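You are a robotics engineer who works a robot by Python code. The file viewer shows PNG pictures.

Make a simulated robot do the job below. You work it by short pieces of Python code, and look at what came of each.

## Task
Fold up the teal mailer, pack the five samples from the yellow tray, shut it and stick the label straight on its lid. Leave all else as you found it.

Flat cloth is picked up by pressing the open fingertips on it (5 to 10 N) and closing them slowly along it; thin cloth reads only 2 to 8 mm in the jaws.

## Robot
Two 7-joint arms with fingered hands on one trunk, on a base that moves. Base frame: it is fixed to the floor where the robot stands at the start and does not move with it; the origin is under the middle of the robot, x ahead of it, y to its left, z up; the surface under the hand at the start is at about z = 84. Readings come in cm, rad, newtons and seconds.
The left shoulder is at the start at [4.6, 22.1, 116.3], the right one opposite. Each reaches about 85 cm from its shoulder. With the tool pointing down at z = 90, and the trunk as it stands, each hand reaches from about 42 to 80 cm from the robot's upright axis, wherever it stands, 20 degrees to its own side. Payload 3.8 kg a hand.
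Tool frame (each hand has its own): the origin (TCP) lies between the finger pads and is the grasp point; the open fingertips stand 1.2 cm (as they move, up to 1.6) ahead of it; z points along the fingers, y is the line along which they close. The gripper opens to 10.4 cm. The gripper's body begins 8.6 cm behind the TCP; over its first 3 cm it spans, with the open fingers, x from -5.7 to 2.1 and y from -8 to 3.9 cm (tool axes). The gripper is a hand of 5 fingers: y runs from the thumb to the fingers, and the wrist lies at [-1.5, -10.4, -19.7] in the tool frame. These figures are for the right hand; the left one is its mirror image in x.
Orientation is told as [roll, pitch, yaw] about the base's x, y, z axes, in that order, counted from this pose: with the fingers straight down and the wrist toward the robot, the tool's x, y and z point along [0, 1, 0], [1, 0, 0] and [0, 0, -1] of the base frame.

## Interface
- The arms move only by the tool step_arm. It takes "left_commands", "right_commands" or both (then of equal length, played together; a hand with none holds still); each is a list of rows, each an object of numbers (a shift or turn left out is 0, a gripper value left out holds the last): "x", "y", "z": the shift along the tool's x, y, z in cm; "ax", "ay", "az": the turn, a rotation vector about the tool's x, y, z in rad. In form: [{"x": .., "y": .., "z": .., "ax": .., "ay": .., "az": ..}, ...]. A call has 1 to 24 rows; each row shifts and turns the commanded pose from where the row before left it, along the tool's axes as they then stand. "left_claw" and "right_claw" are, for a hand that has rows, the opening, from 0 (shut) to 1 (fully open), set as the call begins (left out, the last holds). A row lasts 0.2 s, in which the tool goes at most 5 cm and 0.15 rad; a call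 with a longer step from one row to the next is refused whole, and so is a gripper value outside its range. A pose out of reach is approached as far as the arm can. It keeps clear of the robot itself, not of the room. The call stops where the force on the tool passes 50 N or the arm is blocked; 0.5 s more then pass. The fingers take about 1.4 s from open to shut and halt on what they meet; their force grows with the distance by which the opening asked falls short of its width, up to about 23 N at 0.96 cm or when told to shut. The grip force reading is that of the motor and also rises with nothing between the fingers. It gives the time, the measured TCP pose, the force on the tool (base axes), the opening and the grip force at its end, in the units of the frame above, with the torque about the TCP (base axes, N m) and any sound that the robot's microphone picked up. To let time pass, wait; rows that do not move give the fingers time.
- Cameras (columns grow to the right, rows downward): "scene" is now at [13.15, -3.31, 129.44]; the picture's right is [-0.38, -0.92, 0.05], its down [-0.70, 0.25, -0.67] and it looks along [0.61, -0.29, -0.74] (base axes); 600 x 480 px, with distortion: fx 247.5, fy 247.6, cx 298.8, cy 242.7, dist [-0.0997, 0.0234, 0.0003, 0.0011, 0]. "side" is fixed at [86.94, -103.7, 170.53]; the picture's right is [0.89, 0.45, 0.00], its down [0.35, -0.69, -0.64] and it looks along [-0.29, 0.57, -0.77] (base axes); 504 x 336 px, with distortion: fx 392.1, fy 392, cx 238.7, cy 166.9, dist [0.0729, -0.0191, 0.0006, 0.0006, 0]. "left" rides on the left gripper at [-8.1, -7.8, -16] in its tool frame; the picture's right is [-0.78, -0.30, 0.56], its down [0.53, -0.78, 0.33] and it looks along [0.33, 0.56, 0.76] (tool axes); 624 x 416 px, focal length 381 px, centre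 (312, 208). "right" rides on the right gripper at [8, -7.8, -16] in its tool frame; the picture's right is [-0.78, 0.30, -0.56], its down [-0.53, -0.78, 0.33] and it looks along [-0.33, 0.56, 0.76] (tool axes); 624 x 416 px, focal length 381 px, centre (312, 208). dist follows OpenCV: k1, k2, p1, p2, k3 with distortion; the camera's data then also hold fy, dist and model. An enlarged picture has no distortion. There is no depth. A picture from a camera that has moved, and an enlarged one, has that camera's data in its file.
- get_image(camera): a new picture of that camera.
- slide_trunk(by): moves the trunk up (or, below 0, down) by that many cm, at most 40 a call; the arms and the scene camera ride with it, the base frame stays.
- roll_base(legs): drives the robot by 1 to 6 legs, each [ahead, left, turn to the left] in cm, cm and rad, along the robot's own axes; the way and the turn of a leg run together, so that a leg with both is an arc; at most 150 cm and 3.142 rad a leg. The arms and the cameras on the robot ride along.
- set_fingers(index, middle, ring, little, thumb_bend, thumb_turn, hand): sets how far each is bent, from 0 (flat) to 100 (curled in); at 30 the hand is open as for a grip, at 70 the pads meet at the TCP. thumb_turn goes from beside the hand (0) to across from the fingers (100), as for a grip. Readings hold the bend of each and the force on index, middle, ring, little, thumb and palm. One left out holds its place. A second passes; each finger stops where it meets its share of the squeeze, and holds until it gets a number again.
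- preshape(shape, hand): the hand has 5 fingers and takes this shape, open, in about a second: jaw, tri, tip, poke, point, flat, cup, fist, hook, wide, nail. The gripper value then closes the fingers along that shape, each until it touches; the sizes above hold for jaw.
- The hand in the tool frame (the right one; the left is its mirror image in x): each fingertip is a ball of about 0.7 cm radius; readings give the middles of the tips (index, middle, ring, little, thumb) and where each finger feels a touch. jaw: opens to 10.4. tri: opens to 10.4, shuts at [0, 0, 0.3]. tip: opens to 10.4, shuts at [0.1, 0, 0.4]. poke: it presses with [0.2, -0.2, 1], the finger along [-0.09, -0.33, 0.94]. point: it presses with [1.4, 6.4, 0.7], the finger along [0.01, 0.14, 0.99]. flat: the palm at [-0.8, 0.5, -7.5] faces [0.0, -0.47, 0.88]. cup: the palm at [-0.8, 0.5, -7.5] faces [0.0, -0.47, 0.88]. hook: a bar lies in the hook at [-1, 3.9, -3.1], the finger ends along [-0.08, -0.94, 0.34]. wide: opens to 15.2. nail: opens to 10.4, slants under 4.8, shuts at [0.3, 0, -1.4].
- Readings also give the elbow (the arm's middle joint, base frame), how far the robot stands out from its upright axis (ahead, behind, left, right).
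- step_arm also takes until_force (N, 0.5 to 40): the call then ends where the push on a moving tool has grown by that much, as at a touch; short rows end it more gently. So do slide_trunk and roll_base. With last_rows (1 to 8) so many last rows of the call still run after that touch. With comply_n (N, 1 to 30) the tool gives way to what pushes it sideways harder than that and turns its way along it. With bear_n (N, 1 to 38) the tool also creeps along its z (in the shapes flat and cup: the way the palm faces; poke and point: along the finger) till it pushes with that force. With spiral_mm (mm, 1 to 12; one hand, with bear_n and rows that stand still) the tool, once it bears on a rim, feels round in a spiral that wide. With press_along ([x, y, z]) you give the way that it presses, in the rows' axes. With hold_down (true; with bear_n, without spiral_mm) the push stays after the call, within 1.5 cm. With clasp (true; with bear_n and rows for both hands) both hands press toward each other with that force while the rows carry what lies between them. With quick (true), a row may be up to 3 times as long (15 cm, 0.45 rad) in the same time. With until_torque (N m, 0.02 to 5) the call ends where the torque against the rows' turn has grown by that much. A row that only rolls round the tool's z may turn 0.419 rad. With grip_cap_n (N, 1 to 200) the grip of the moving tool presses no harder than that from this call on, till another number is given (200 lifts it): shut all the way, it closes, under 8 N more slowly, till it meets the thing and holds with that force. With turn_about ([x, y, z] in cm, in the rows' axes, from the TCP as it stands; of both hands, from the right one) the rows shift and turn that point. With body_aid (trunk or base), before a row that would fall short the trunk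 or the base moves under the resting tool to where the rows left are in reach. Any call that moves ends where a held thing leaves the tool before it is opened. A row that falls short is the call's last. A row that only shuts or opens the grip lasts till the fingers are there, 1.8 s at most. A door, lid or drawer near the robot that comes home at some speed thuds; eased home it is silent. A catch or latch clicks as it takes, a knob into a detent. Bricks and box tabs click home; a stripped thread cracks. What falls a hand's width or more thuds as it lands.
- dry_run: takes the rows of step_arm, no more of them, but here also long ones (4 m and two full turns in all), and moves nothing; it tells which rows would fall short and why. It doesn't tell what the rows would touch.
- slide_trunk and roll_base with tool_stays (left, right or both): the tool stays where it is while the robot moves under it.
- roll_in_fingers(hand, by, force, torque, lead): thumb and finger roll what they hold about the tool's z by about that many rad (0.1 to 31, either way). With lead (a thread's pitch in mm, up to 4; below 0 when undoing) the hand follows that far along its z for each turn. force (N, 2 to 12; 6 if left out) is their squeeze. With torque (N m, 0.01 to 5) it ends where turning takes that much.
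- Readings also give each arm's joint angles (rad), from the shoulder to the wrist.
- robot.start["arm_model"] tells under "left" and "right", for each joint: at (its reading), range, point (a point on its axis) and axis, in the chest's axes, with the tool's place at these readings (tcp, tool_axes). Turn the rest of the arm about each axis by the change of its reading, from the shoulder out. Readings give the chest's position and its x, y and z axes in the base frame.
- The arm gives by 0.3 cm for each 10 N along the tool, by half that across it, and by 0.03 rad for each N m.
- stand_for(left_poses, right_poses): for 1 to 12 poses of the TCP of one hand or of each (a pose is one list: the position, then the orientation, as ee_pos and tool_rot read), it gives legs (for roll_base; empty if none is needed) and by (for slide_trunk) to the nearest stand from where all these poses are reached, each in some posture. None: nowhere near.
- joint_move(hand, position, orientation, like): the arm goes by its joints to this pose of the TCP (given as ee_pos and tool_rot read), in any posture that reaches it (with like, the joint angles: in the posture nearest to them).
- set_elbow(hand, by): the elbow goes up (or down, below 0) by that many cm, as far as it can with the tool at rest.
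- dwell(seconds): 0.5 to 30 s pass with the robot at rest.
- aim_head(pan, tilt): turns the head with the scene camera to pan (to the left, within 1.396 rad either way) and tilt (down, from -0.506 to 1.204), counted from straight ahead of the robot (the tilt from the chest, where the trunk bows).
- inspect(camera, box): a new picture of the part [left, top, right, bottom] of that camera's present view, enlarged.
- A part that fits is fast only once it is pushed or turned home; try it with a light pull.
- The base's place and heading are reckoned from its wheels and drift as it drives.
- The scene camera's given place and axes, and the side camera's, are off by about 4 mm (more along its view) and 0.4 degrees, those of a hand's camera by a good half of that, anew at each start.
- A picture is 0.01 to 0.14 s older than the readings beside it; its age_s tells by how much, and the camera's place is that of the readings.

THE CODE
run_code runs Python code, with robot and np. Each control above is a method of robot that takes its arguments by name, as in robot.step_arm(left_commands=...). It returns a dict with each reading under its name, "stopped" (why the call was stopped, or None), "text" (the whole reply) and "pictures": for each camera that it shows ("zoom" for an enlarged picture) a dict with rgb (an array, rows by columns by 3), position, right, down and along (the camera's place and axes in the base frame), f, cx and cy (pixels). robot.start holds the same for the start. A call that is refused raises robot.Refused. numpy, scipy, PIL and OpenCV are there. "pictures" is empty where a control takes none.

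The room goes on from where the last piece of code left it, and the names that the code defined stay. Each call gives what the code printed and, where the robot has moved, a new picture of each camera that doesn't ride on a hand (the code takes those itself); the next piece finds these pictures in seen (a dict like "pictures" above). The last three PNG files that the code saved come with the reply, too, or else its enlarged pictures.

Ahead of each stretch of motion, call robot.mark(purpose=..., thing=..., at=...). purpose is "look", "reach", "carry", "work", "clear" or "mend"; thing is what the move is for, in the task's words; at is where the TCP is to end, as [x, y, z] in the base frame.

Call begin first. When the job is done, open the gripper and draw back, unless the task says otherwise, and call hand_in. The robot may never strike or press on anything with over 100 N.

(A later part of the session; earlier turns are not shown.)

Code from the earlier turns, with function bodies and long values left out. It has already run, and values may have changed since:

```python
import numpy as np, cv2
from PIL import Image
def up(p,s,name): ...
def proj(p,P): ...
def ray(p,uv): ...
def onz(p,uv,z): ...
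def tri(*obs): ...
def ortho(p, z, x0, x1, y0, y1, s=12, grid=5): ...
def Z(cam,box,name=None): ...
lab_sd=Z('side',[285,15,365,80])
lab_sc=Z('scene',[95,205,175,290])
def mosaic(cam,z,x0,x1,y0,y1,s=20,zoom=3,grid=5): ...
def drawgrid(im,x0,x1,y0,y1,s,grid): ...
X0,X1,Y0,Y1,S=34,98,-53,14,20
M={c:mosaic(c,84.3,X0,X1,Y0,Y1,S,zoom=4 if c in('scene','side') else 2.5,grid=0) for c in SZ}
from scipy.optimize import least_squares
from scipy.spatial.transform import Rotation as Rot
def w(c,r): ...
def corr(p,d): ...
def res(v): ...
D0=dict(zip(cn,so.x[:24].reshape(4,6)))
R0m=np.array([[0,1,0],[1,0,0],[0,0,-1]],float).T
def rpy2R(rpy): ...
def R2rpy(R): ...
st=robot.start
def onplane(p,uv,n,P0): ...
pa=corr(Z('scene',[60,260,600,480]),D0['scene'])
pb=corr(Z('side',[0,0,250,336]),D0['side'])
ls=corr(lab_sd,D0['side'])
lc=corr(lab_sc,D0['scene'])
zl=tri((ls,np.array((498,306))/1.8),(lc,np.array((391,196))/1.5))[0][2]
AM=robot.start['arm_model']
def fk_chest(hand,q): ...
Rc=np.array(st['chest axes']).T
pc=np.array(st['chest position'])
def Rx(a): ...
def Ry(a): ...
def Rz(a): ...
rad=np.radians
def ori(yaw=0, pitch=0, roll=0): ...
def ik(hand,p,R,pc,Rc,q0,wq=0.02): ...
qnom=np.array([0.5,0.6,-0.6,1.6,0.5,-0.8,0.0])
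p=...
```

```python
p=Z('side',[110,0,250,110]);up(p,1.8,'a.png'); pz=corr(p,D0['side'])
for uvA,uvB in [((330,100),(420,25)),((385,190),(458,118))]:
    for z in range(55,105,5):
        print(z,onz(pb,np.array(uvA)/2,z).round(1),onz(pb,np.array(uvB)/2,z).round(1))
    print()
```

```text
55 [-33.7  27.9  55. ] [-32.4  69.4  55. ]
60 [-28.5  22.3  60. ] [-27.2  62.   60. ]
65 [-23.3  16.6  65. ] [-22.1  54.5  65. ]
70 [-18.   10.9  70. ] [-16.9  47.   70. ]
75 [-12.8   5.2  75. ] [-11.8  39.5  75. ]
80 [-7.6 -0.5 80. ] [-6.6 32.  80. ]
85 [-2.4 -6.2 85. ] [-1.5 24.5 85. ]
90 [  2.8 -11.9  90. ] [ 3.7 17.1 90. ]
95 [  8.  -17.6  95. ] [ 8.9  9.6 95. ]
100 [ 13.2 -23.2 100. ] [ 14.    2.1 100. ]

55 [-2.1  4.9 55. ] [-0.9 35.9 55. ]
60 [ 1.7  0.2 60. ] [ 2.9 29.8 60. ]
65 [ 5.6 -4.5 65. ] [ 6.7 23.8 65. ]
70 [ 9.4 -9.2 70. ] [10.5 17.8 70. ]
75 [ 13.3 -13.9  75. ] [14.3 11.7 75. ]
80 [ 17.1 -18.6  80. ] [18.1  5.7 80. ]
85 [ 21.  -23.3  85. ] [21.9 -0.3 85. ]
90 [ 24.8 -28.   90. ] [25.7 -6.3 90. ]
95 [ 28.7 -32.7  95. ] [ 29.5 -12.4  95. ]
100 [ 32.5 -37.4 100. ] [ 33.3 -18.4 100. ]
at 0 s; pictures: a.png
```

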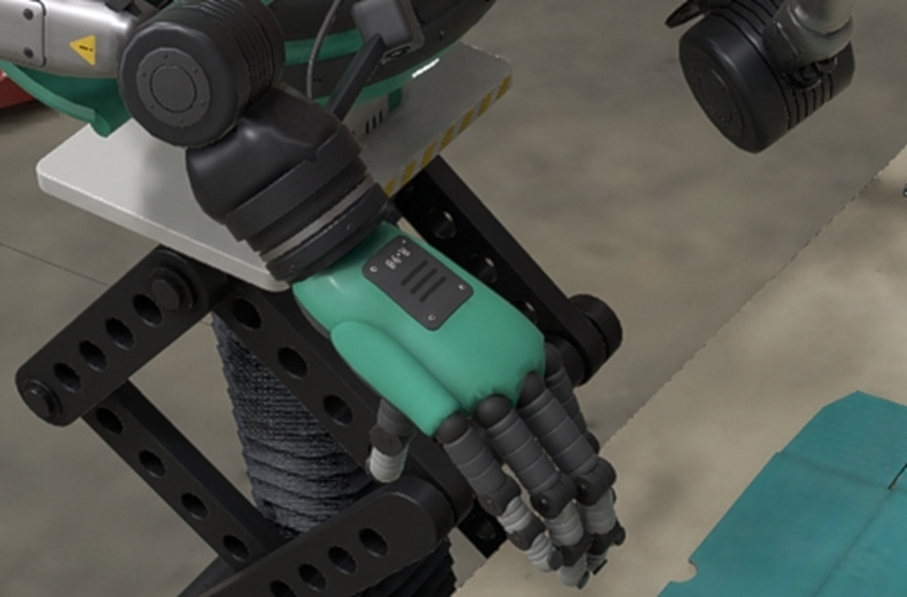

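```python
from scipy.interpolate import PchipInterpolator
from scipy.spatial.transform import Slerp
ST=dict(robot.start); LOG=[]
def upd(r,show=True,hands=('left','right')):
    ST.update({k:v for k,v in r.items() if k!='pictures'}); LOG.append({k:v for k,v in r.items() if k!='pictures'})
    if show:
        known=set(robot.start)|{'pictures'}
        print('t',r.get('clock'),'stopped:',r.get('stopped'),{k:v for k,v in r.items() if k not in known})
        for h in hands:
            print(' ',h,r[h+'_ee_pos'],np.degrees(r[h+'_tool_rot']).round(1),'F',r[h+'_force'],'w',r[h+'_gripper_width'],'ff',r[h+'_finger forces'],'elb',np.round(r[h+'_elbow']))
    return r
def pose(h): return np.array(ST[h+'_ee_pos'],float),rpy2R(ST[h+'_tool_rot'])
def tips(h):
    p,R=pose(h); return p+np.array(ST[h+'_fingertips'])@R.T
def curve(h,wps,smooth=True,start=None):
    p0,Rs=start if start is not None else pose(h)
    P=[p0];Q=[Rs]
    for p,R in wps:
        P.append(np.array(p,float) if p is not None else P[-1]);Q.append(R if R is not None else Q[-1])
    P=np.array(P);Q=Rot.from_matrix(np.array(Q))
    dl=np.linalg.norm(np.diff(P,axis=0),axis=1); da=(Q[:-1].inv()*Q[1:]).magnitude()
    return P,Q,dl,da
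def sample(h,wps,v=3.5,wv=0.12,n=None,smooth=True,ease=True,start=None):
    P,Q,dl,da=curve(h,wps,start=start)
    T=np.r_[0,np.cumsum(np.maximum(np.maximum(dl/v,da/wv),1e-4))]
    N=n or max(1,int(np.ceil(T[-1]*(1.15 if ease else 1)-1e-6)))
    s=np.arange(1,N+1)/N
    if ease and N>3: s=s-0.35*np.sin(2*np.pi*s)/(2*np.pi)
    t=np.clip(s*T[-1],0,T[-1])
    Pp=PchipInterpolator(T,P)(t) if smooth and len(P)>2 else np.array([np.interp(t,T,P[:,i]) for i in range(3)]).T
    return [(a,b) for a,b in zip(Pp,Slerp(T,Q)(t).as_matrix())]
def torows(h,poses,start=None):
    p,R=start if start is not None else pose(h); rows=[]
    for a,b in poses:
        d=R.T@(a-p); w=Rot.from_matrix(R.T@b).as_rotvec()
        rows.append(dict(x=float(d[0]),y=float(d[1]),z=float(d[2]),ax=float(w[0]),ay=float(w[1]),az=float(w[2]))); p,R=a,b
    return rows
def plan(left=None,right=None,v=3.5,wv=0.12,n=None,**k):
    W={h:w for h,w in(('left',left),('right',right)) if w is not None}
    N=n or max(len(sample(h,w,v,wv,**k)) for h,w in W.items())
    while True:
        PS={h:sample(h,w,v,wv,n=N,**k) for h,w in W.items()}
        RW={h:torows(h,PS[h]) for h in W}
        if all(np.linalg.norm([r['x'],r['y'],r['z']])<4.9 and np.linalg.norm([r['ax'],r['ay'],r['az']])<0.148 for h in W for r in RW[h]): return PS,RW
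        N+=1
def dry(left=None,right=None,**k):
    PS,RW=plan(left,right,**k)
    r=robot.dry_run(**{h+'_commands':RW[h][:24] for h in RW}); print(len(next(iter(RW.values()))),'rows:',r['text'][:700]); return r
def go(left=None,right=None,v=3.5,wv=0.12,n=None,smooth=True,ease=True,show=True,**kw):
    PS,RW=plan(left,right,v,wv,n,smooth=smooth,ease=ease)
    N=len(next(iter(RW.values()))); parts=int(np.ceil(N/24)); step=int(np.ceil(N/parts))
    for i in range(0,N,step):
        r=robot.step_arm(**{h+'_commands':RW[h][i:i+step] for h in RW},**kw)
        upd(r,show and (i+step>=N or bool(r['stopped'])),tuple(RW))
        if r['stopped']: break
    for h in PS:
        e=np.linalg.norm(pose(h)[0]-PS[h][-1][0])
        if e>0.3 and show: print('  off target',h,(pose(h)[0]-PS[h][-1][0]).round(2))
    return r
def mark(purpose,thing,at): robot.mark(purpose=purpose,thing=thing,at=[float(a) for a in at])
mark('reach','teal mailer',[51.2,-15.4,110.7])
r=upd(robot.slide_trunk(by=12))
r=upd(robot.roll_base(legs=[[3,-18.5,0]],tool_stays='right'))
print(r['text'])
```

```text
t 2.1 stopped: None {}
  left [48.3, 3.46, 110.55] [-0.1  0.1  0.1] F [0.6, 0.7, -0.6] w 10.38 ff [0.1, 0.1, 0.1, 0.1, 0.1, 0.0] elb [ 20.  18. 106.]
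  right [39.34, -38.89, 116.92] [0.1 0.2 0.1] F [-0.1, 0.7, -0.4] w 10.36 ff [0.0, 0.0, 0.0, 0.1, 0.0, 0.0] elb [ -3. -50. 137.]
t 6.5 stopped: None {}
  left [51.11, -14.76, 110.67] [-0.2  0.   0.3] F [-0.2, 0.7, 0.3] w 10.38 ff [0.0, 0.0, 0.1, 0.0, 0.0, 0.1] elb [ 23.   0. 106.]
  right [39.09, -38.25, 116.99] [0.1 0.2 0.2] F [-0.2, 1.1, -0.5] w 10.36 ff [0.1, 0.0, 0.0, 0.1, 0.1, 0.0] elb [ 16. -66. 121.]
clock: 6.5
left_ee_pos: [51.11, -14.76, 110.67]
left_tool_rot: [-0.004, 0.0, 0.005]
left_force: [-0.2, 0.7, 0.3]
left_moment: [-0.01, -0.01, -0.04]
left_gripper_width: 10.38
left_grasp_force: 0.0
left_shape: jaw
left_bend: [30.0, 30.0, 30.0, 30.0, 30.0, 97.0]
left_finger forces: [0.0, 0.0, 0.1, 0.0, 0.0, 0.1]
left_fingertips: [[-0.62, 5.78, 0.31], [1.05, 5.88, 0.42], [2.84, 6.02, 0.06], [4.32, 5.69, -1.9], [0.02, -5.91, 0.17]]
left_joint angles: [0.618, -0.079, -0.473, 1.943, -0.101, -1.927, 0.435]
left_elbow: [23.16, 0.39, 106.22]
right_ee_pos: [39.09, -38.25, 116.99]
right_tool_rot: [0.001, 0.003, 0.004]
right_force: [-0.2, 1.1, -0.5]
right_moment: [0.01, -0.03, -0.04]
right_gripper_width: 10.36
right_grasp_force: 0.1
right_shape: jaw
right_bend: [30.0, 30.0, 30.0, 30.0, 30.0, 97.0]
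right_finger forces: [0.1, 0.0, 0.0, 0.1, 0.1, 0.0]
right_fingertips: [[0.57, 5.83, 0.29], [-1.17, 5.86, 0.38], [-2.83, 5.85, 0.07], [-4.36, 5.61, -1.97], [-0.04, -6.01, 0.22]]
right_joint angles: [0.831, 1.147, -0.454, 2.505, 1.105, -1.749, 1.023]
right_elbow: [16.03, -66.34, 121.44]
trunk travel left (down, up): [-36.0, 9.7]
robot x, y, heading: [2.99, -18.11, 0.002]
stands out: [55.9, 34.9, 32.6, 55.6]
chest position: [0.74, -18.12, 128.96]
chest axes: [[0.9996, 0.003, -0.0264], [-0.003, 1.0, -0.0004], [0.0264, 0.0004, 0.9997]]
head pan, tilt: [-0.398, 0.717]
at 6 s; pictures: scene, side
```

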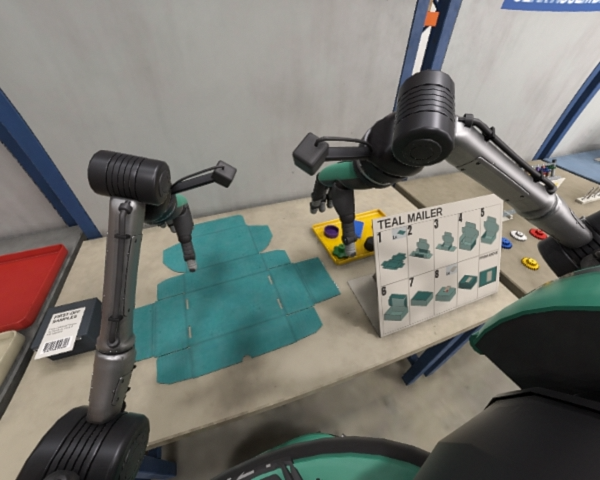

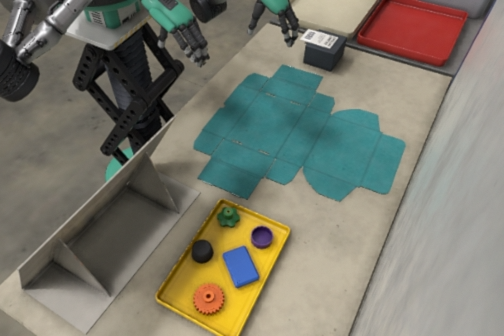

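```python
mark('reach','teal mailer',[39,-28,92])
upd(robot.aim_head(pan=0,tilt=0.85),False)
upd(robot.preshape(shape='nail',hand='right'),False)
print(ST['right_fingertips'],ST['right_bend'])
dry(left=[((55,-12.5,89),ori(-15,0))],right=[((38.5,-27,90),ori(0,12))])
dry(right=[((38.5,-27,84),ori(0,12))])
dry(right=[((38.5,-27,84),ori(0,30))])
```

```text
[[0.03, 5.83, 0.3], [-0.87, -0.46, -4.64], [-2.47, -0.67, -5.34], [-3.69, -0.9, -5.61], [-0.04, -6.01, 0.22]] [30.0, 92.0, 94.0, 93.0, 30.0, 97.0]
10 rows: right hand would fall short: row 1, 2, 3, 4, 5, 6, 7, 8, 9, 10 (row 1: joint 4 at its end (1 is at the shoulder); short by 1.0 cm and 0.017 rad; another posture of the arm reaches the last pose; with body_aid the robot looks for a place from which the rows are in reach)
left fingertips at the last pose, as now bent (base frame): [[60.5, -14.5, 88.7], [61.0, -12.9, 88.6], [61.6, -11.3, 89.0], [61.7, -9.7, 90.9], [49.4, -10.9, 88.8]]
right fingertips at the last pose, as now bent (base frame): [[44.4, -27.0, 91.0], [37.3, -27.9, 94.5], [36.8, -29.5, 95.1], [36.6, -30.7, 95.4], [32.9, -27.0, 88.6]]
12 rows: right hand would fall short: row 1, 2, 3, 4, 5, 6, 7, 8, 9, 10, 11, 12 (row 1: joint 4 at its end (1 is at the shoulder); short by 1.0 cm and 0.017 rad; another posture of the arm reaches the last pose; with body_aid the robot looks for a place from which the rows are in reach)
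right fingertips at the last pose, as now bent (base frame): [[44.4, -27.0, 85.0], [37.3, -27.9, 88.5], [36.8, -29.5, 89.1], [36.6, -30.7, 89.3], [32.9, -27.0, 82.6]]
12 rows: right hand would fall short: row 1, 2, 3, 4, 5, 6, 7, 8, 9, 10, 11, 12 (row 1: joint 4 at its end (1 is at the shoulder); short by 1.5 cm and 0.017 rad; another posture of the arm reaches the last pose; with body_aid the robot looks for a place from which the rows are in reach)
right fingertips at the last pose, as now bent (base frame): [[43.8, -27.0, 86.7], [36.0, -27.9, 87.8], [35.4, -29.5, 88.3], [35.0, -30.7, 88.4], [33.6, -27.0, 80.9]]
at 9 s; pictures: scene, side
```

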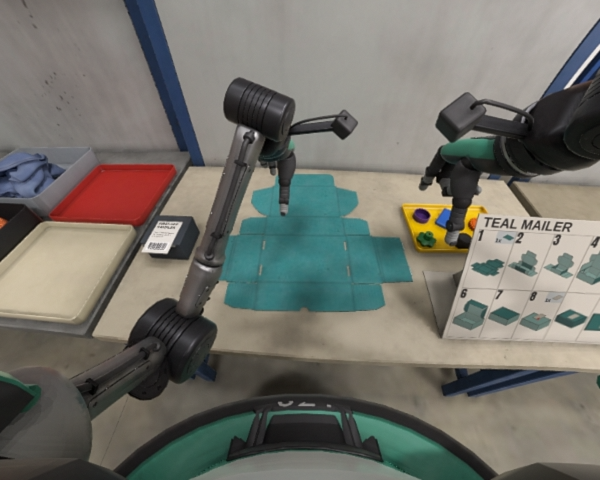

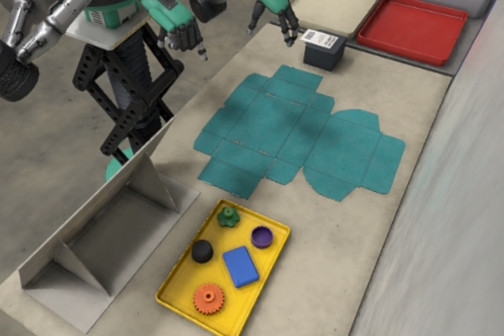

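```python
dry(left=[((55,-12.5,89),ori(-15,0))],right=[((44,-33,111),ori(0,0)),((43,-29,100),ori(0,4)),((39,-27,90),ori(0,12))])
dry(right=[((44,-33,111),ori(0,0)),((43,-29,100),ori(0,4)),((39,-27,90),ori(0,12)),((38,-27,83.5),ori(0,15))])
dry(right=[((44,-33,111),ori(0,0)),((43,-29,100),ori(0,4)),((39,-27,90),ori(0,12)),((38,-27,84),ori(0,30))])
Rc=np.array(ST['chest axes']).T; pc=np.array(ST['chest position'])
for p,R in [((39,-27,90),ori(0,12)),((38,-27,84),ori(0,15)),((46,-27,92),ori(0,0))]:
    print(ik('right',p,R,pc,Rc,np.array(ST['right_joint angles'])))
```

```text
11 rows: every row is in reach
left fingertips at the last pose, as now bent (base frame): [[60.5, -14.5, 88.8], [61.0, -12.9, 88.7], [61.6, -11.3, 89.1], [61.7, -9.7, 91.0], [49.4, -10.9, 88.9]]
right fingertips at the last pose, as now bent (base frame): [[44.9, -27.0, 91.0], [37.8, -27.9, 94.5], [37.3, -29.5, 95.1], [37.1, -30.7, 95.3], [33.4, -27.0, 88.6]]
13 rows: every row is in reach
right fingertips at the last pose, as now bent (base frame): [[43.8, -27.0, 84.8], [36.6, -27.9, 87.9], [36.1, -29.5, 88.5], [35.8, -30.7, 88.7], [32.5, -27.0, 81.8]]
14 rows: every row is in reach
right fingertips at the last pose, as now bent (base frame): [[43.3, -27.0, 86.7], [35.5, -27.9, 87.8], [34.9, -29.5, 88.3], [34.6, -30.7, 88.5], [33.1, -27.0, 80.9]]
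(array([ 0.386,  0.81 , -1.195,  2.268, -0.215, -1.373,  1.354]), np.float64(6.503834625177626e-05), array([ 13.63 , -59.486, 108.557]), array([ 24.682, -28.499, 107.115]))
(array([ 0.302,  0.781, -1.271,  2.114, -0.431, -1.25 ,  1.487]), np.float64(7.704332868898602e-05), array([ 11.852, -58.777, 107.244]), array([ 22.805, -28.499, 100.341]))
(array([ 0.605,  0.697, -1.056,  2.058,  0.263, -1.408,  1.128]), np.float64(3.500591990541173e-05), array([ 19.186, -56.992, 109.557]), array([ 35.555, -28.499, 111.719]))
at 9 s; pictures: scene, side
```

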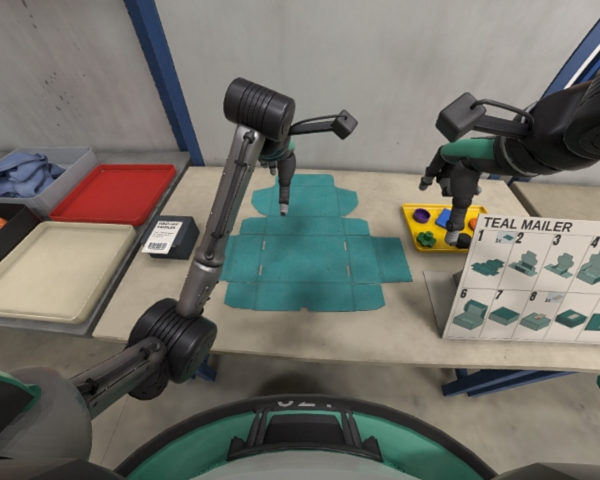

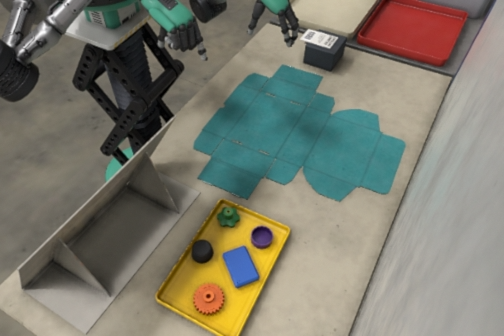

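```python
mark('reach','teal mailer',[37.5,-28,88])
go(left=[((55,-11,88),ori(-15,0))],right=[((44,-33,111),ori(0,0)),((43,-29,100),ori(0,4)),((37.5,-28,87.5),ori(0,12))],left_claw=0.35,right_claw=0.35)
print(ST['right_fingertips'],ST['right_bend'],ST['left_fingertips'])
def cam(c):
    p=robot.get_image(camera=c)['pictures'][c]; return p
Lp=cam('left');Rp=cam('right')
Image.fromarray(np.hstack([Lp['rgb'],Rp['rgb']])).save('a.png')
ph=pose('right')[0]
uv=proj(corr(seen['side'],D0['side']),ph+[0,0,2]); print(uv)
pz=Z('side',[uv[0]-42,uv[1]-32,uv[0]+42,uv[1]+24]);up(pz,2,'b.png')
```

```text
t 11.7 stopped: None {"left joints allow a turn about the tool's z of": [1.92, -2.094], "right joints allow a turn about the tool's z of": [1.396, -5.236]}
  left [55.13, -10.62, 87.92] [  0.1   0.2 -15.3] F [0.4, -0.6, -1.4] w 3.68 ff [0.0, 0.0, 0.0, 0.0, 0.0, 0.1] elb [ 18.  11. 104.]
  right [37.29, -28.03, 87.6] [ -0.2 -11.9   0.3] F [-0.7, -0.5, 0.9] w 3.57 ff [0.0, 0.1, 0.0, 0.0, 0.0, 0.0] elb [ 13. -61. 109.]
  off target left [ 0.13  0.38 -0.08]
[[0.19, 2.51, -1.4], [-0.95, -0.44, -4.74], [-2.51, -0.76, -5.57], [-3.62, -0.82, -6.05], [0.09, -2.55, -1.46]] [67.0, 93.0, 95.0, 96.0, 46.0, 100.0] [[-0.61, 2.61, 0.33], [1.13, 2.46, 0.41], [2.74, 2.55, 0.01], [4.36, 2.79, -1.26], [0.11, -2.62, 0.27]]
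[205.763 110.148]
at 12 s; pictures: scene, side, a.png, b.png
```

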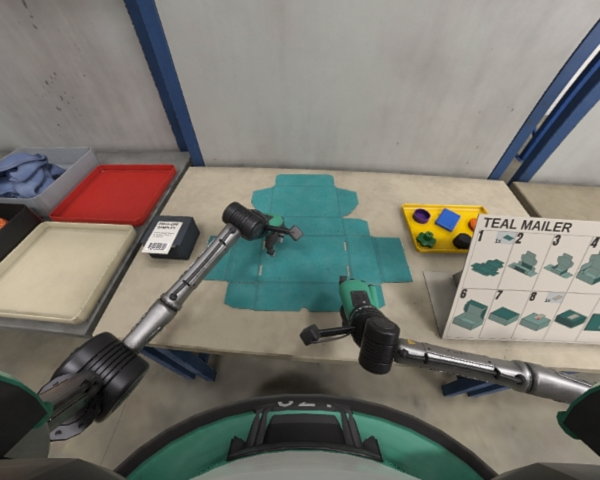

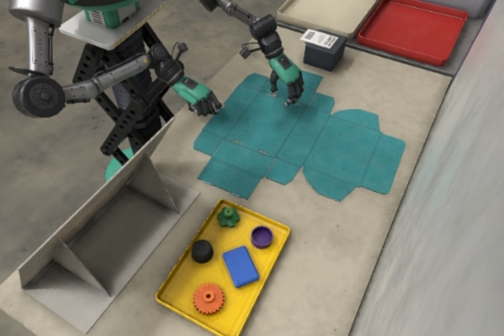

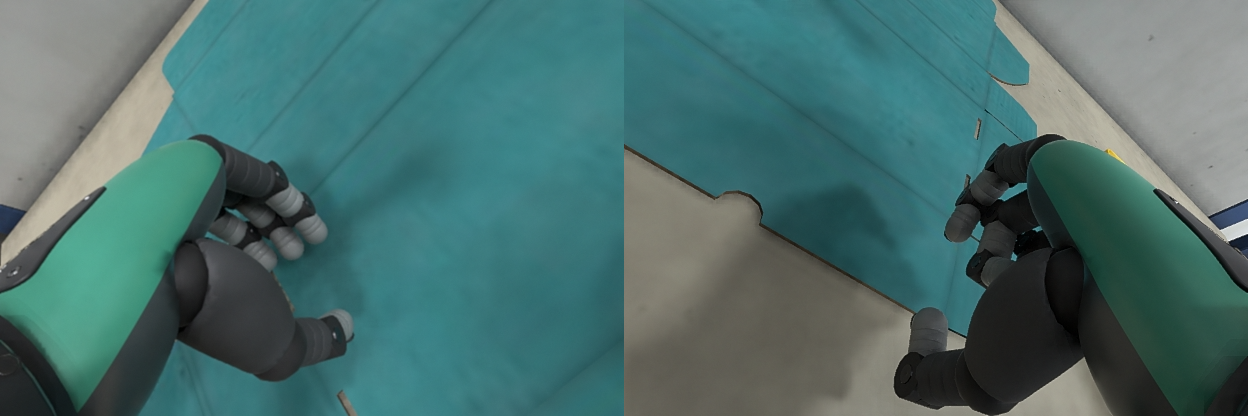

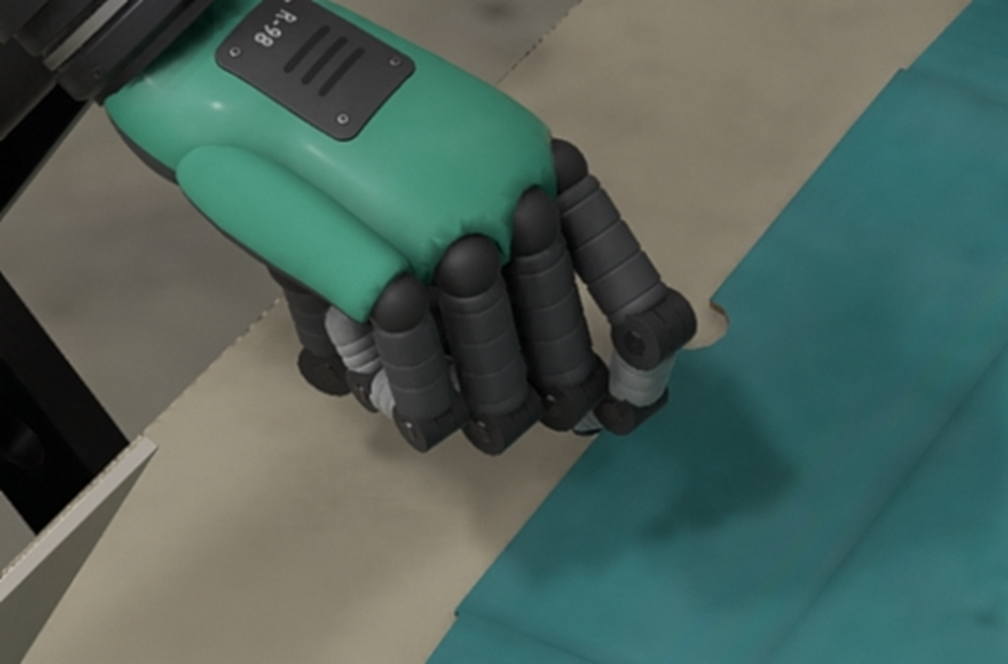

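```python
def C(c,box=None):
    p=Z(c,box) if box is not None else cam(c)
    return corr(p,D0[c])
def show(ps,name,s=1):
    ims=[p['rgb'] if isinstance(p,dict) else p for p in ps]; h=max(i.shape[0] for i in ims)
    ims=[np.pad(i,((0,h-i.shape[0]),(0,0),(0,0))) for i in ims]
    im=Image.fromarray(np.hstack(ims)); im.resize((int(im.width*s),int(im.height*s)),Image.LANCZOS).save(name)
zt=C('right',[230,290,410,410]); zi=C('right',[280,135,460,255]); show([zt,zi],'a.png')
Rp=C('right');Lp=C('left');Sp=C('scene')
Image.fromarray(np.hstack([ortho(Rp,84.4,34,72,-36,-10,20),ortho(Lp,84.4,34,72,-26,0,20)])).save('b.png')
Image.fromarray(mosaic('scene',84.4,34,90,-53,14,14,zoom=4)).save('c.png')
```

```text
at 12 s; pictures: a.png, b.png, c.png
```

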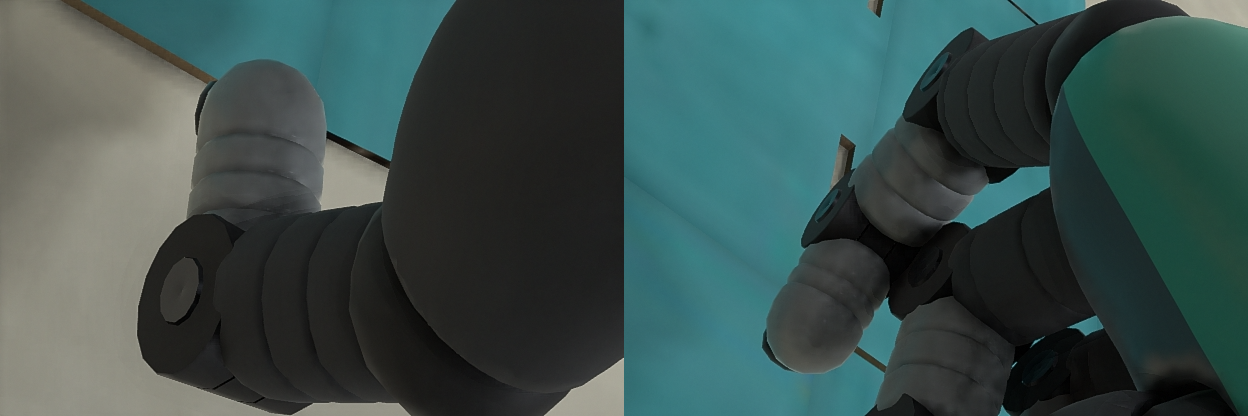

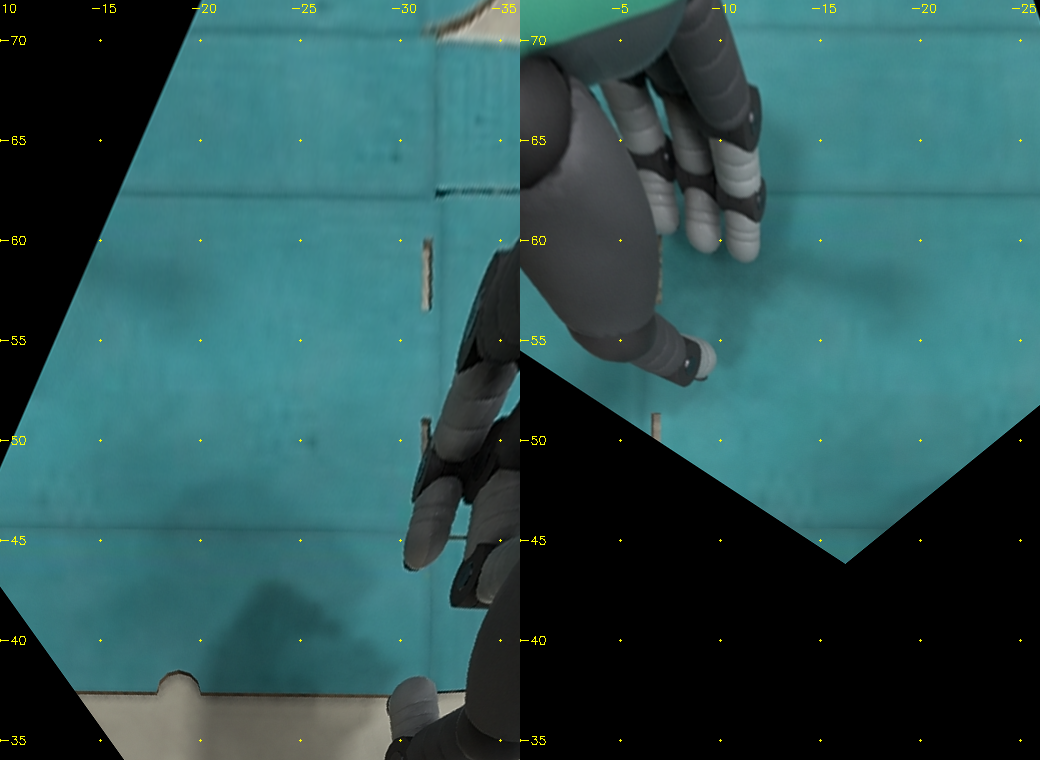

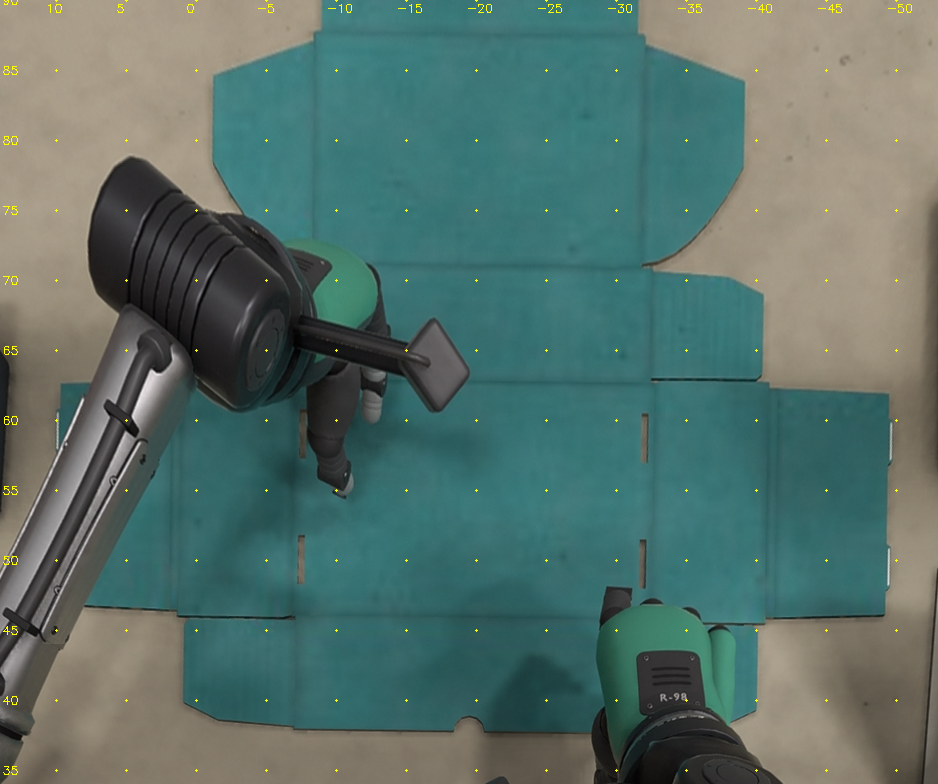

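```python
p,R=pose('right')
for nm,pp,uv,xx in [('thIP',zt,(181,290),1.05),('thtip',zt,(262,118),0.09),('thnail',zt,(205,95),0.55),('PIP',zi,(935-624,72),1.35),('DIP',zi,(828-624,205),1.1),('tip',zi,(812-624,327),0.19),('nail',zi,(770-624,352),0.65)]:
    P=onplane(pp,uv,R[:,0],p+R[:,0]*xx); print(nm,(R.T@(P-p)).round(2))
print(tips('right').round(2))
mark('work','hold the teal mailer down',[55,-11,85.5])
go(left=[((55,-11,85.9),ori(-15,0))],show=False)
r=upd(robot.step_arm(left_commands=[{}]*3,bear_n=10,hold_down=True))
print(tips('left').round(2)); print(r['text'][-400:])
```

```text
thIP [ 1.05 -5.   -2.82]
thtip [ 0.09 -2.56 -1.61]
thnail [ 0.55 -2.38 -0.84]
PIP [ 1.35  4.63 -4.78]
DIP [ 1.1   3.52 -2.63]
tip [ 0.19  2.35 -1.62]
nail [ 0.65  1.66 -1.53]
[[ 39.46 -27.82  89.49]
 [ 35.88 -28.97  92.15]
 [ 35.41 -30.53  92.9 ]
 [ 35.25 -31.64  93.36]
 [ 34.49 -27.95  88.5 ]]
t 13.2 stopped: None {'left_mean force': [-0.03, 0.14, 5.15], 'left_still pressing with': 10, 'left_touch': [None, None, None, None, [-0.35, -2.97, 1.22]], 'right_mean force': [-0.02, 0.16, -0.25], "left joints allow a turn about the tool's z of": [1.745, -1.571]}
  left [55.11, -11.34, 85.45] [  0.2  -0.3 -14.7] F [-0.3, 1.4, 10.5] w 3.76 ff [0.3, 0.1, 0.1, 0.1, 10.8, 0.0] elb [ 18.  10. 103.]
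  right [37.2, -28.02, 87.59] [ -0.2 -11.9   0.2] F [0.7, 0.3, -0.7] w 3.57 ff [0.0, 0.0, 0.1, 0.0, 0.1, 0.1] elb [ 13. -61. 109.]
[[ 57.48 -12.59  85.13]
 [ 57.78 -10.87  85.06]
 [ 58.27  -9.34  85.46]
 [ 58.91  -7.83  86.74]
 [ 52.61 -10.57  85.17]]
.278, -1.326, 1.433]
right_elbow: [12.74, -60.51, 109.17]
left joints allow a turn about the tool's z of: [1.745, -1.571]
trunk travel left (down, up): [-36.0, 9.7]
robot x, y, heading: [2.99, -18.11, 0.002]
stands out: [58.7, 34.9, 36.0, 48.7]
chest position: [0.49, -18.26, 128.98]
chest axes: [[0.9997, 0.003, -0.0246], [-0.003, 1.0, 0.0001], [0.0246, 0.0, 0.9997]]
head pan, tilt: [-0.002, 0.848]
at 13 s; pictures: scene, side
```

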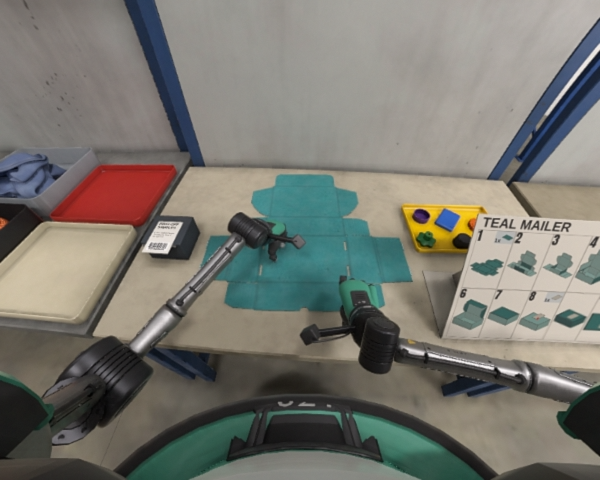

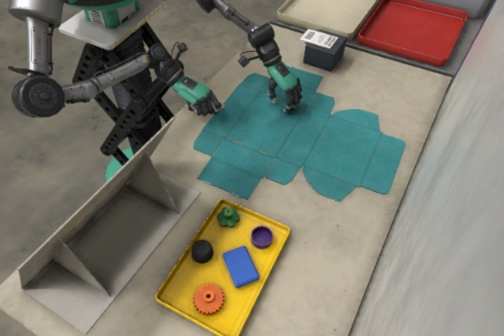

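```python
def tipoff(h,i): return np.array(ST[h+'_fingertips'][i],float)
def attip(h,i,P,R): return (np.array(P,float)-R@tipoff(h,i),R)
def touch(h):
    p,R=pose(h); t=LOG[-1].get(h+'_touch')
    if not t: return None
    return {i:(np.round(p+R@np.array(a),2).tolist(),np.round(R@(np.array(a)-tipoff(h,i)),2).tolist() if i<5 else None) for i,a in enumerate(t) if a is not None}
Rn=ori(0,8)
mark('reach','front wall of the teal mailer',attip('right',4,(36,-27.5,85),Rn)[0])
go(right=[attip('right',4,(36,-27.5,85.5),Rn)],v=2,show=False)
go(right=[attip('right',4,(36,-27.5,84.6),Rn)],v=0.15,ease=False,until_force=2.5)
print(tips('right').round(2),touch('right'))
zt=C('right',[230,290,410,410]); show([zt],'a.png',1.3)
```

```text
t 16.4 stopped: stopped in row 7 (right hand): the force on the tool changed by as much as was asked; the commanded pose now lies on the row's line, as far along as the tool got {'left_still pressing with': 10, 'left_touch': [None, None, None, None, [-0.43, -3.02, 1.2]], 'right_touch': [None, None, None, None, [-0.19, -2.88, -0.7]], "right joints allow a turn about the tool's z of": [1.571, -1.396], 'stopped in row 7 (right hand)': "the force on the tool changed by as much as was asked; the commanded pose now lies on the row's line, as far along as the tool got"}
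  right [38.98, -27.68, 83.62] [ 0.3 -7.8  0.2] F [-0.4, 0.0, 1.6] w 3.57 ff [0.0, 0.0, 0.0, 0.0, 1.6, 0.0] elb [ 14. -59. 108.]
[[ 41.28 -27.49  85.35]
 [ 37.91 -28.66  88.25]
 [ 37.48 -30.23  89.02]
 [ 37.36 -31.34  89.48]
 [ 36.2  -27.5   84.74]] {4: ([36.03, -27.89, 83.92], [-0.17, -0.39, -0.82])}
at 16 s; pictures: scene, side, a.png
```

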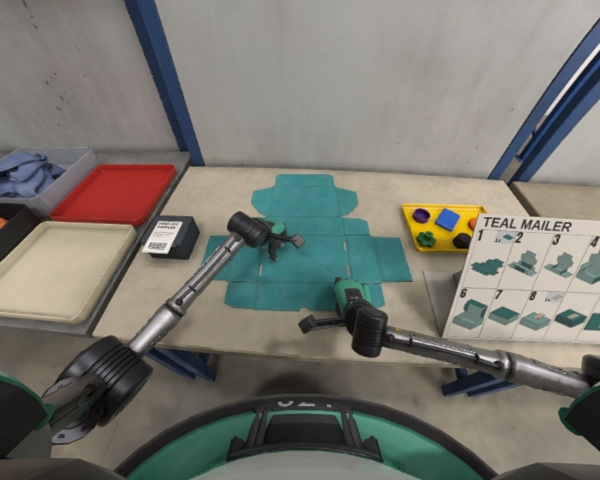

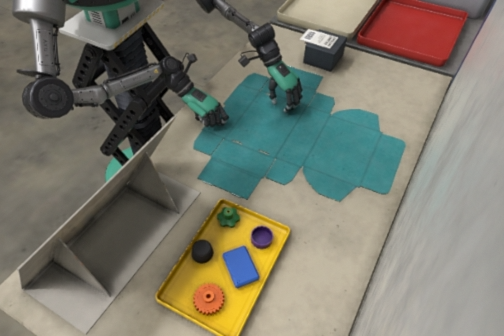

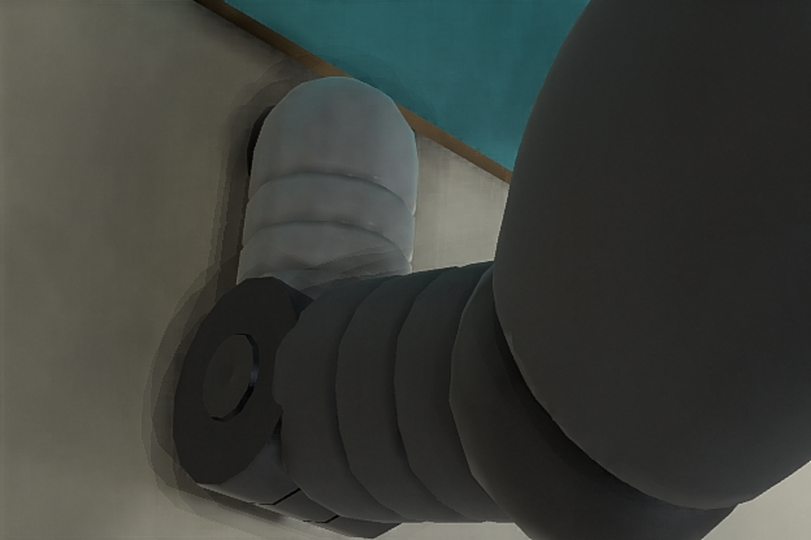

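```python
Rn=ori(0,5)
mark('work','slide the nail under the front wall',attip('right',4,(37.2,-27.5,84.7),Rn)[0])
go(right=[attip('right',4,(36.45,-27.5,84.70),Rn),attip('right',4,(37.3,-27.5,84.70),Rn)],v=0.12,wv=0.03,ease=False,until_force=3)
print(tips('right').round(2),touch('right'))
zt=C('right',[130,230,370,390]); show([zt],'a.png',1.5)
```

```text
t 18.8 stopped: stopped in row 10 (right hand): the force on the tool changed by as much as was asked; the commanded pose now lies on the row's line, as far along as the tool got {'left_still pressing with': 10, 'left_touch': [[-0.96, 2.34, 1.15], None, None, None, [-0.4, -2.76, 1.14]], 'right_touch': [None, None, None, None, [-0.25, -2.48, -0.7]], "right joints allow a turn about the tool's z of": [1.571, -4.538], 'stopped in row 10 (right hand)': "the force on the tool changed by as much as was asked; the commanded pose now lies on the row's line, as far along as the tool got"}
  right [39.63, -27.7, 83.5] [-0.2 -5.1 -0.1] F [0.1, 0.1, 1.1] w 3.58 ff [0.1, 0.0, 0.1, 0.0, 1.7, 0.0] elb [ 15. -59. 109.]
  off target right [-0.39  0.    0.06]
[[ 42.01 -27.51  85.12]
 [ 38.77 -28.63  88.19]
 [ 38.37 -30.19  88.99]
 [ 38.27 -31.29  89.47]
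 [ 36.96 -27.59  84.82]] {4: ([37.1, -27.94, 83.98], [0.13, -0.35, -0.84])}
at 19 s; pictures: scene, side, a.png
```

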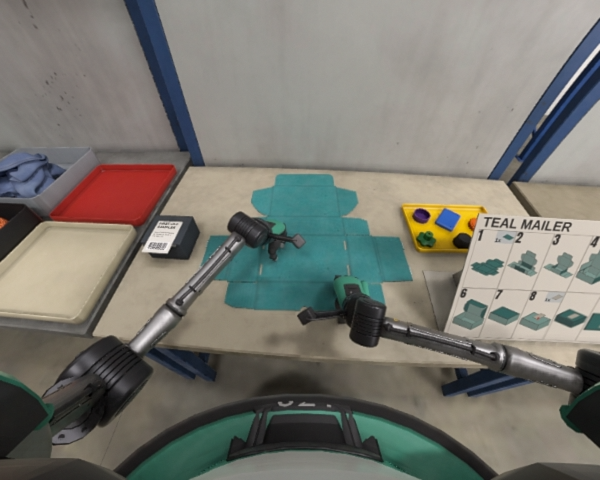

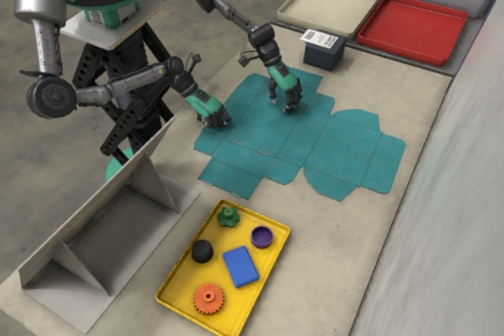

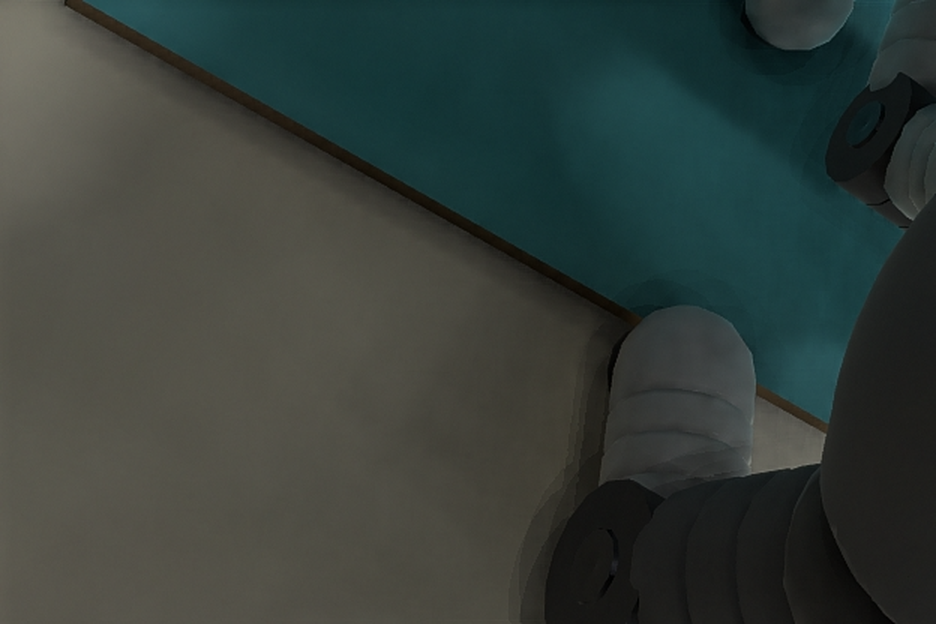

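```python
m=mosaic('side',84.3,X0,X1,Y0,Y1,S,zoom=4,grid=0)
def shift(a,b,c,r,hw=40):
    A=cv2.cvtColor(a[r-hw:r+hw,c-hw:c+hw],cv2.COLOR_RGB2GRAY).astype(np.float32);B=cv2.cvtColor(b[r-hw-25:r+hw+25,c-hw-25:c+hw+25],cv2.COLOR_RGB2GRAY).astype(np.float32)
    A=cv2.resize(A,None,fx=3,fy=3,interpolation=cv2.INTER_CUBIC);B=cv2.resize(B,None,fx=3,fy=3,interpolation=cv2.INTER_CUBIC)
    t=cv2.matchTemplate(B,A,cv2.TM_CCOEFF_NORMED); _,mx,_,l=cv2.minMaxLoc(t)
    return round(-(l[1]/3-25)/S,2),round(-(l[0]/3-25)/S,2),round(mx,2)
for n,(c,r_) in dict(sRb=(911,790),sRf=(909,965),Rin=(1255,1037),Lflap=(294,272),Rflap=(1051,283),Rfear=(1060,1185),Lfear=(270,1170),notch=(660,1195)).items(): print(n,shift(M['side'],m,c,r_))
print(ST['left_ee_pos'],ST['left_force'],ST['left_finger forces'])
Rp=C('right'); Image.fromarray(ortho(Rp,84.25,34,50,-34,-12,40,grid=1)).save('a.png')
```

```text
sRb (0.12, -0.0, 0.97)
sRf (0.13, -0.03, 0.93)
Rin (0.18, -0.03, 0.97)
Lflap (0.02, 0.1, 1.0)
Rflap (0.15, 0.08, 1.0)
Rfear (0.17, -0.05, 0.96)
Lfear (0.02, -0.02, 0.98)
notch (-1.05, -1.25, 0.73)
[55.05, -11.3, 85.45] [-2.1, 1.7, 10.0] [1.3, 0.1, 0.0, 0.0, 7.9, 0.0]
at 19 s; pictures: a.png
```

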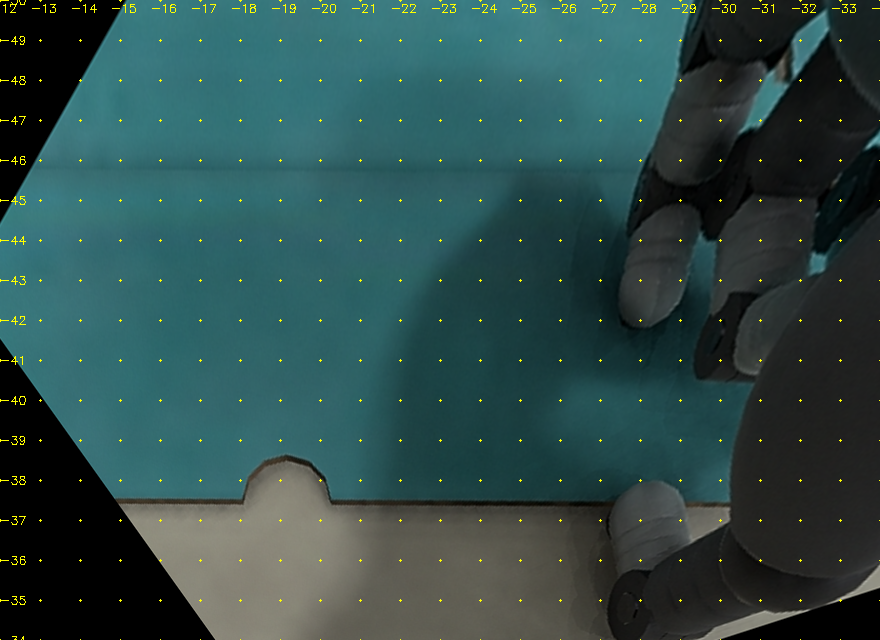

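```python
mark('work','fold up the front wall',attip('right',4,(37.3,-27.55,86.7),ori(0,25))[0])
go(right=[attip('right',4,(37.0,-27.55,84.85),ori(0,12)),attip('right',4,(37.05,-27.55,85.4),ori(0,19)),attip('right',4,(37.22,-27.55,86.7),ori(0,25))],v=0.3,wv=0.04,ease=False,until_force=5)
print(tips('right').round(2),touch('right'))
zt=C('right',[30,130,420,390]); 
uv=proj(corr(seen['side'],D0['side']),[40,-28,86]); pz=C('side',[uv[0]-42,uv[1]-20,uv[0]+42,uv[1]+36]);show([zt,pz],'a.png',1.2)
```

```text
t 21.6 stopped: None {'left_still pressing with': 10, 'left_touch': [[-1.05, 2.42, 1.25], None, None, None, [-0.34, -2.79, 1.23]], "right joints allow a turn about the tool's z of": [1.92, -1.92]}
  right [40.23, -27.48, 86.44] [  0.  -25.   -0.1] F [0.5, 0.3, 0.5] w 3.58 ff [0.1, 0.1, 0.1, 0.0, 0.1, 0.0] elb [ 12. -59. 107.]
[[ 41.91 -27.29  88.77]
 [ 37.82 -28.43  90.55]
 [ 37.18 -29.98  91.16]
 [ 36.92 -31.09  91.57]
 [ 37.3  -27.28  86.67]] None
at 22 s; pictures: scene, side, a.png
```

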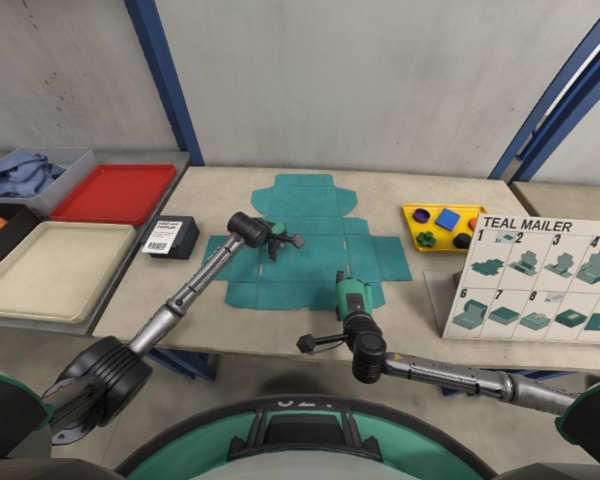

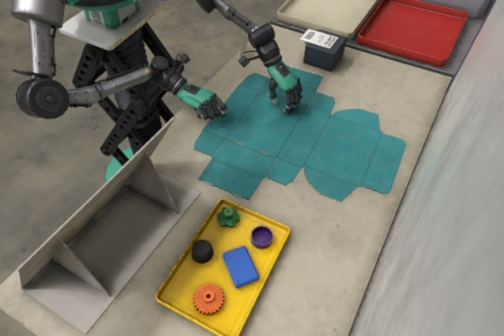

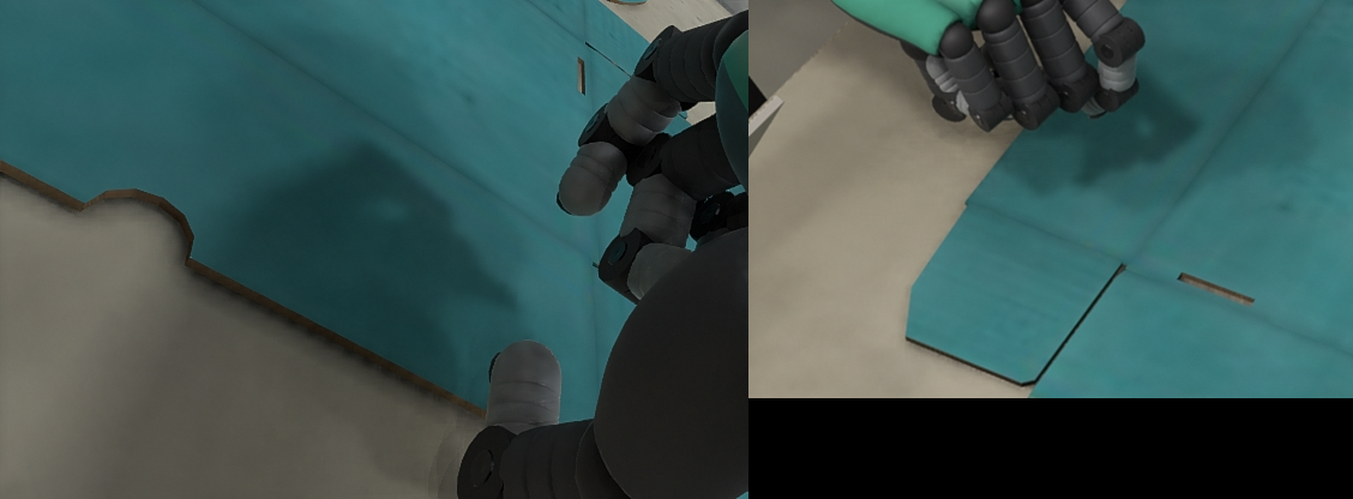

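```python
mark('mend','front wall of the teal mailer',attip('right',4,(36,-27,84.9),ori(0,-15))[0])
r=upd(robot.step_arm(left_commands=[{}]*2,bear_n=24,hold_down=True),hands=('left',))
upd(robot.set_fingers(index=92,hand='right'),False); print(ST['right_fingertips'],ST['right_bend'])
Rn=ori(0,-15)
go(right=[attip('right',4,(36.0,-27,85.5),Rn)],v=2,show=False)
go(right=[attip('right',4,(36.0,-27,84.6),Rn)],v=0.1,ease=False,until_force=2.5)
print(tips('right').round(2),touch('right'))
zt=C('right',[250,285,354,354]); im=np.clip((zt['rgb']/255.)**0.6*300,0,255).astype(np.uint8); show([im],'a.png',1.3)
```

```text
t 22.6 stopped: None {'left_mean force': [-1.24, 1.07, 18.74], 'left_still pressing with': 24, 'left_touch': [[-0.96, 2.45, 1.22], None, None, None, [-0.29, -2.9, 1.13]], 'right_mean force': [-0.07, 0.33, -0.14], "left joints allow a turn about the tool's z of": [1.745, -1.571]}
  left [55.29, -11.39, 85.53] [ -0.2  -0.5 -15. ] F [-2.7, 1.3, 21.2] w 3.73 ff [6.5, 0.2, 0.1, 0.1, 15.6, 0.0] elb [ 18.  10. 103.]
[[0.5, -1.35, -4.35], [-0.95, -0.44, -4.74], [-2.51, -0.76, -5.57], [-3.62, -0.82, -6.05], [0.19, -2.56, -1.45]] [92.0, 93.0, 95.0, 96.0, 46.0, 100.0]
t 28.5 stopped: stopped in row 7 (right hand): the force on the tool changed by as much as was asked; the commanded pose now lies on the row's line, as far along as the tool got {'left_still pressing with': 24, 'left_touch': [[-0.97, 2.42, 1.15], [0.77, 2.21, 1.07], None, None, [-0.34, -2.78, 1.13]], 'right_touch': [None, [-1.19, 3.42, -2.24], None, None, None], "right joints allow a turn about the tool's z of": [1.92, -3.84], 'stopped in row 7 (right hand)': "the force on the tool changed by as much as was asked; the commanded pose now lies on the row's line, as far along as the tool got"}
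  right [38.33, -27.25, 83.08] [-0.2 14.8  0. ] F [-0.5, 0.3, 1.0] w 1.58 ff [0.0, 1.2, 0.0, 0.0, 0.1, 0.0] elb [ 17. -57. 108.]
  off target right [ 0.05 -0.05  0.59]
[[ 38.01 -26.75  87.62]
 [ 39.12 -28.19  87.78]
 [ 39.02 -29.74  88.67]
 [ 39.09 -30.85  89.15]
 [ 36.04 -27.05  85.19]] {1: ([42.21, -28.43, 84.37], [3.09, -0.25, -3.4])}
at 29 s; pictures: scene, side, a.png
```

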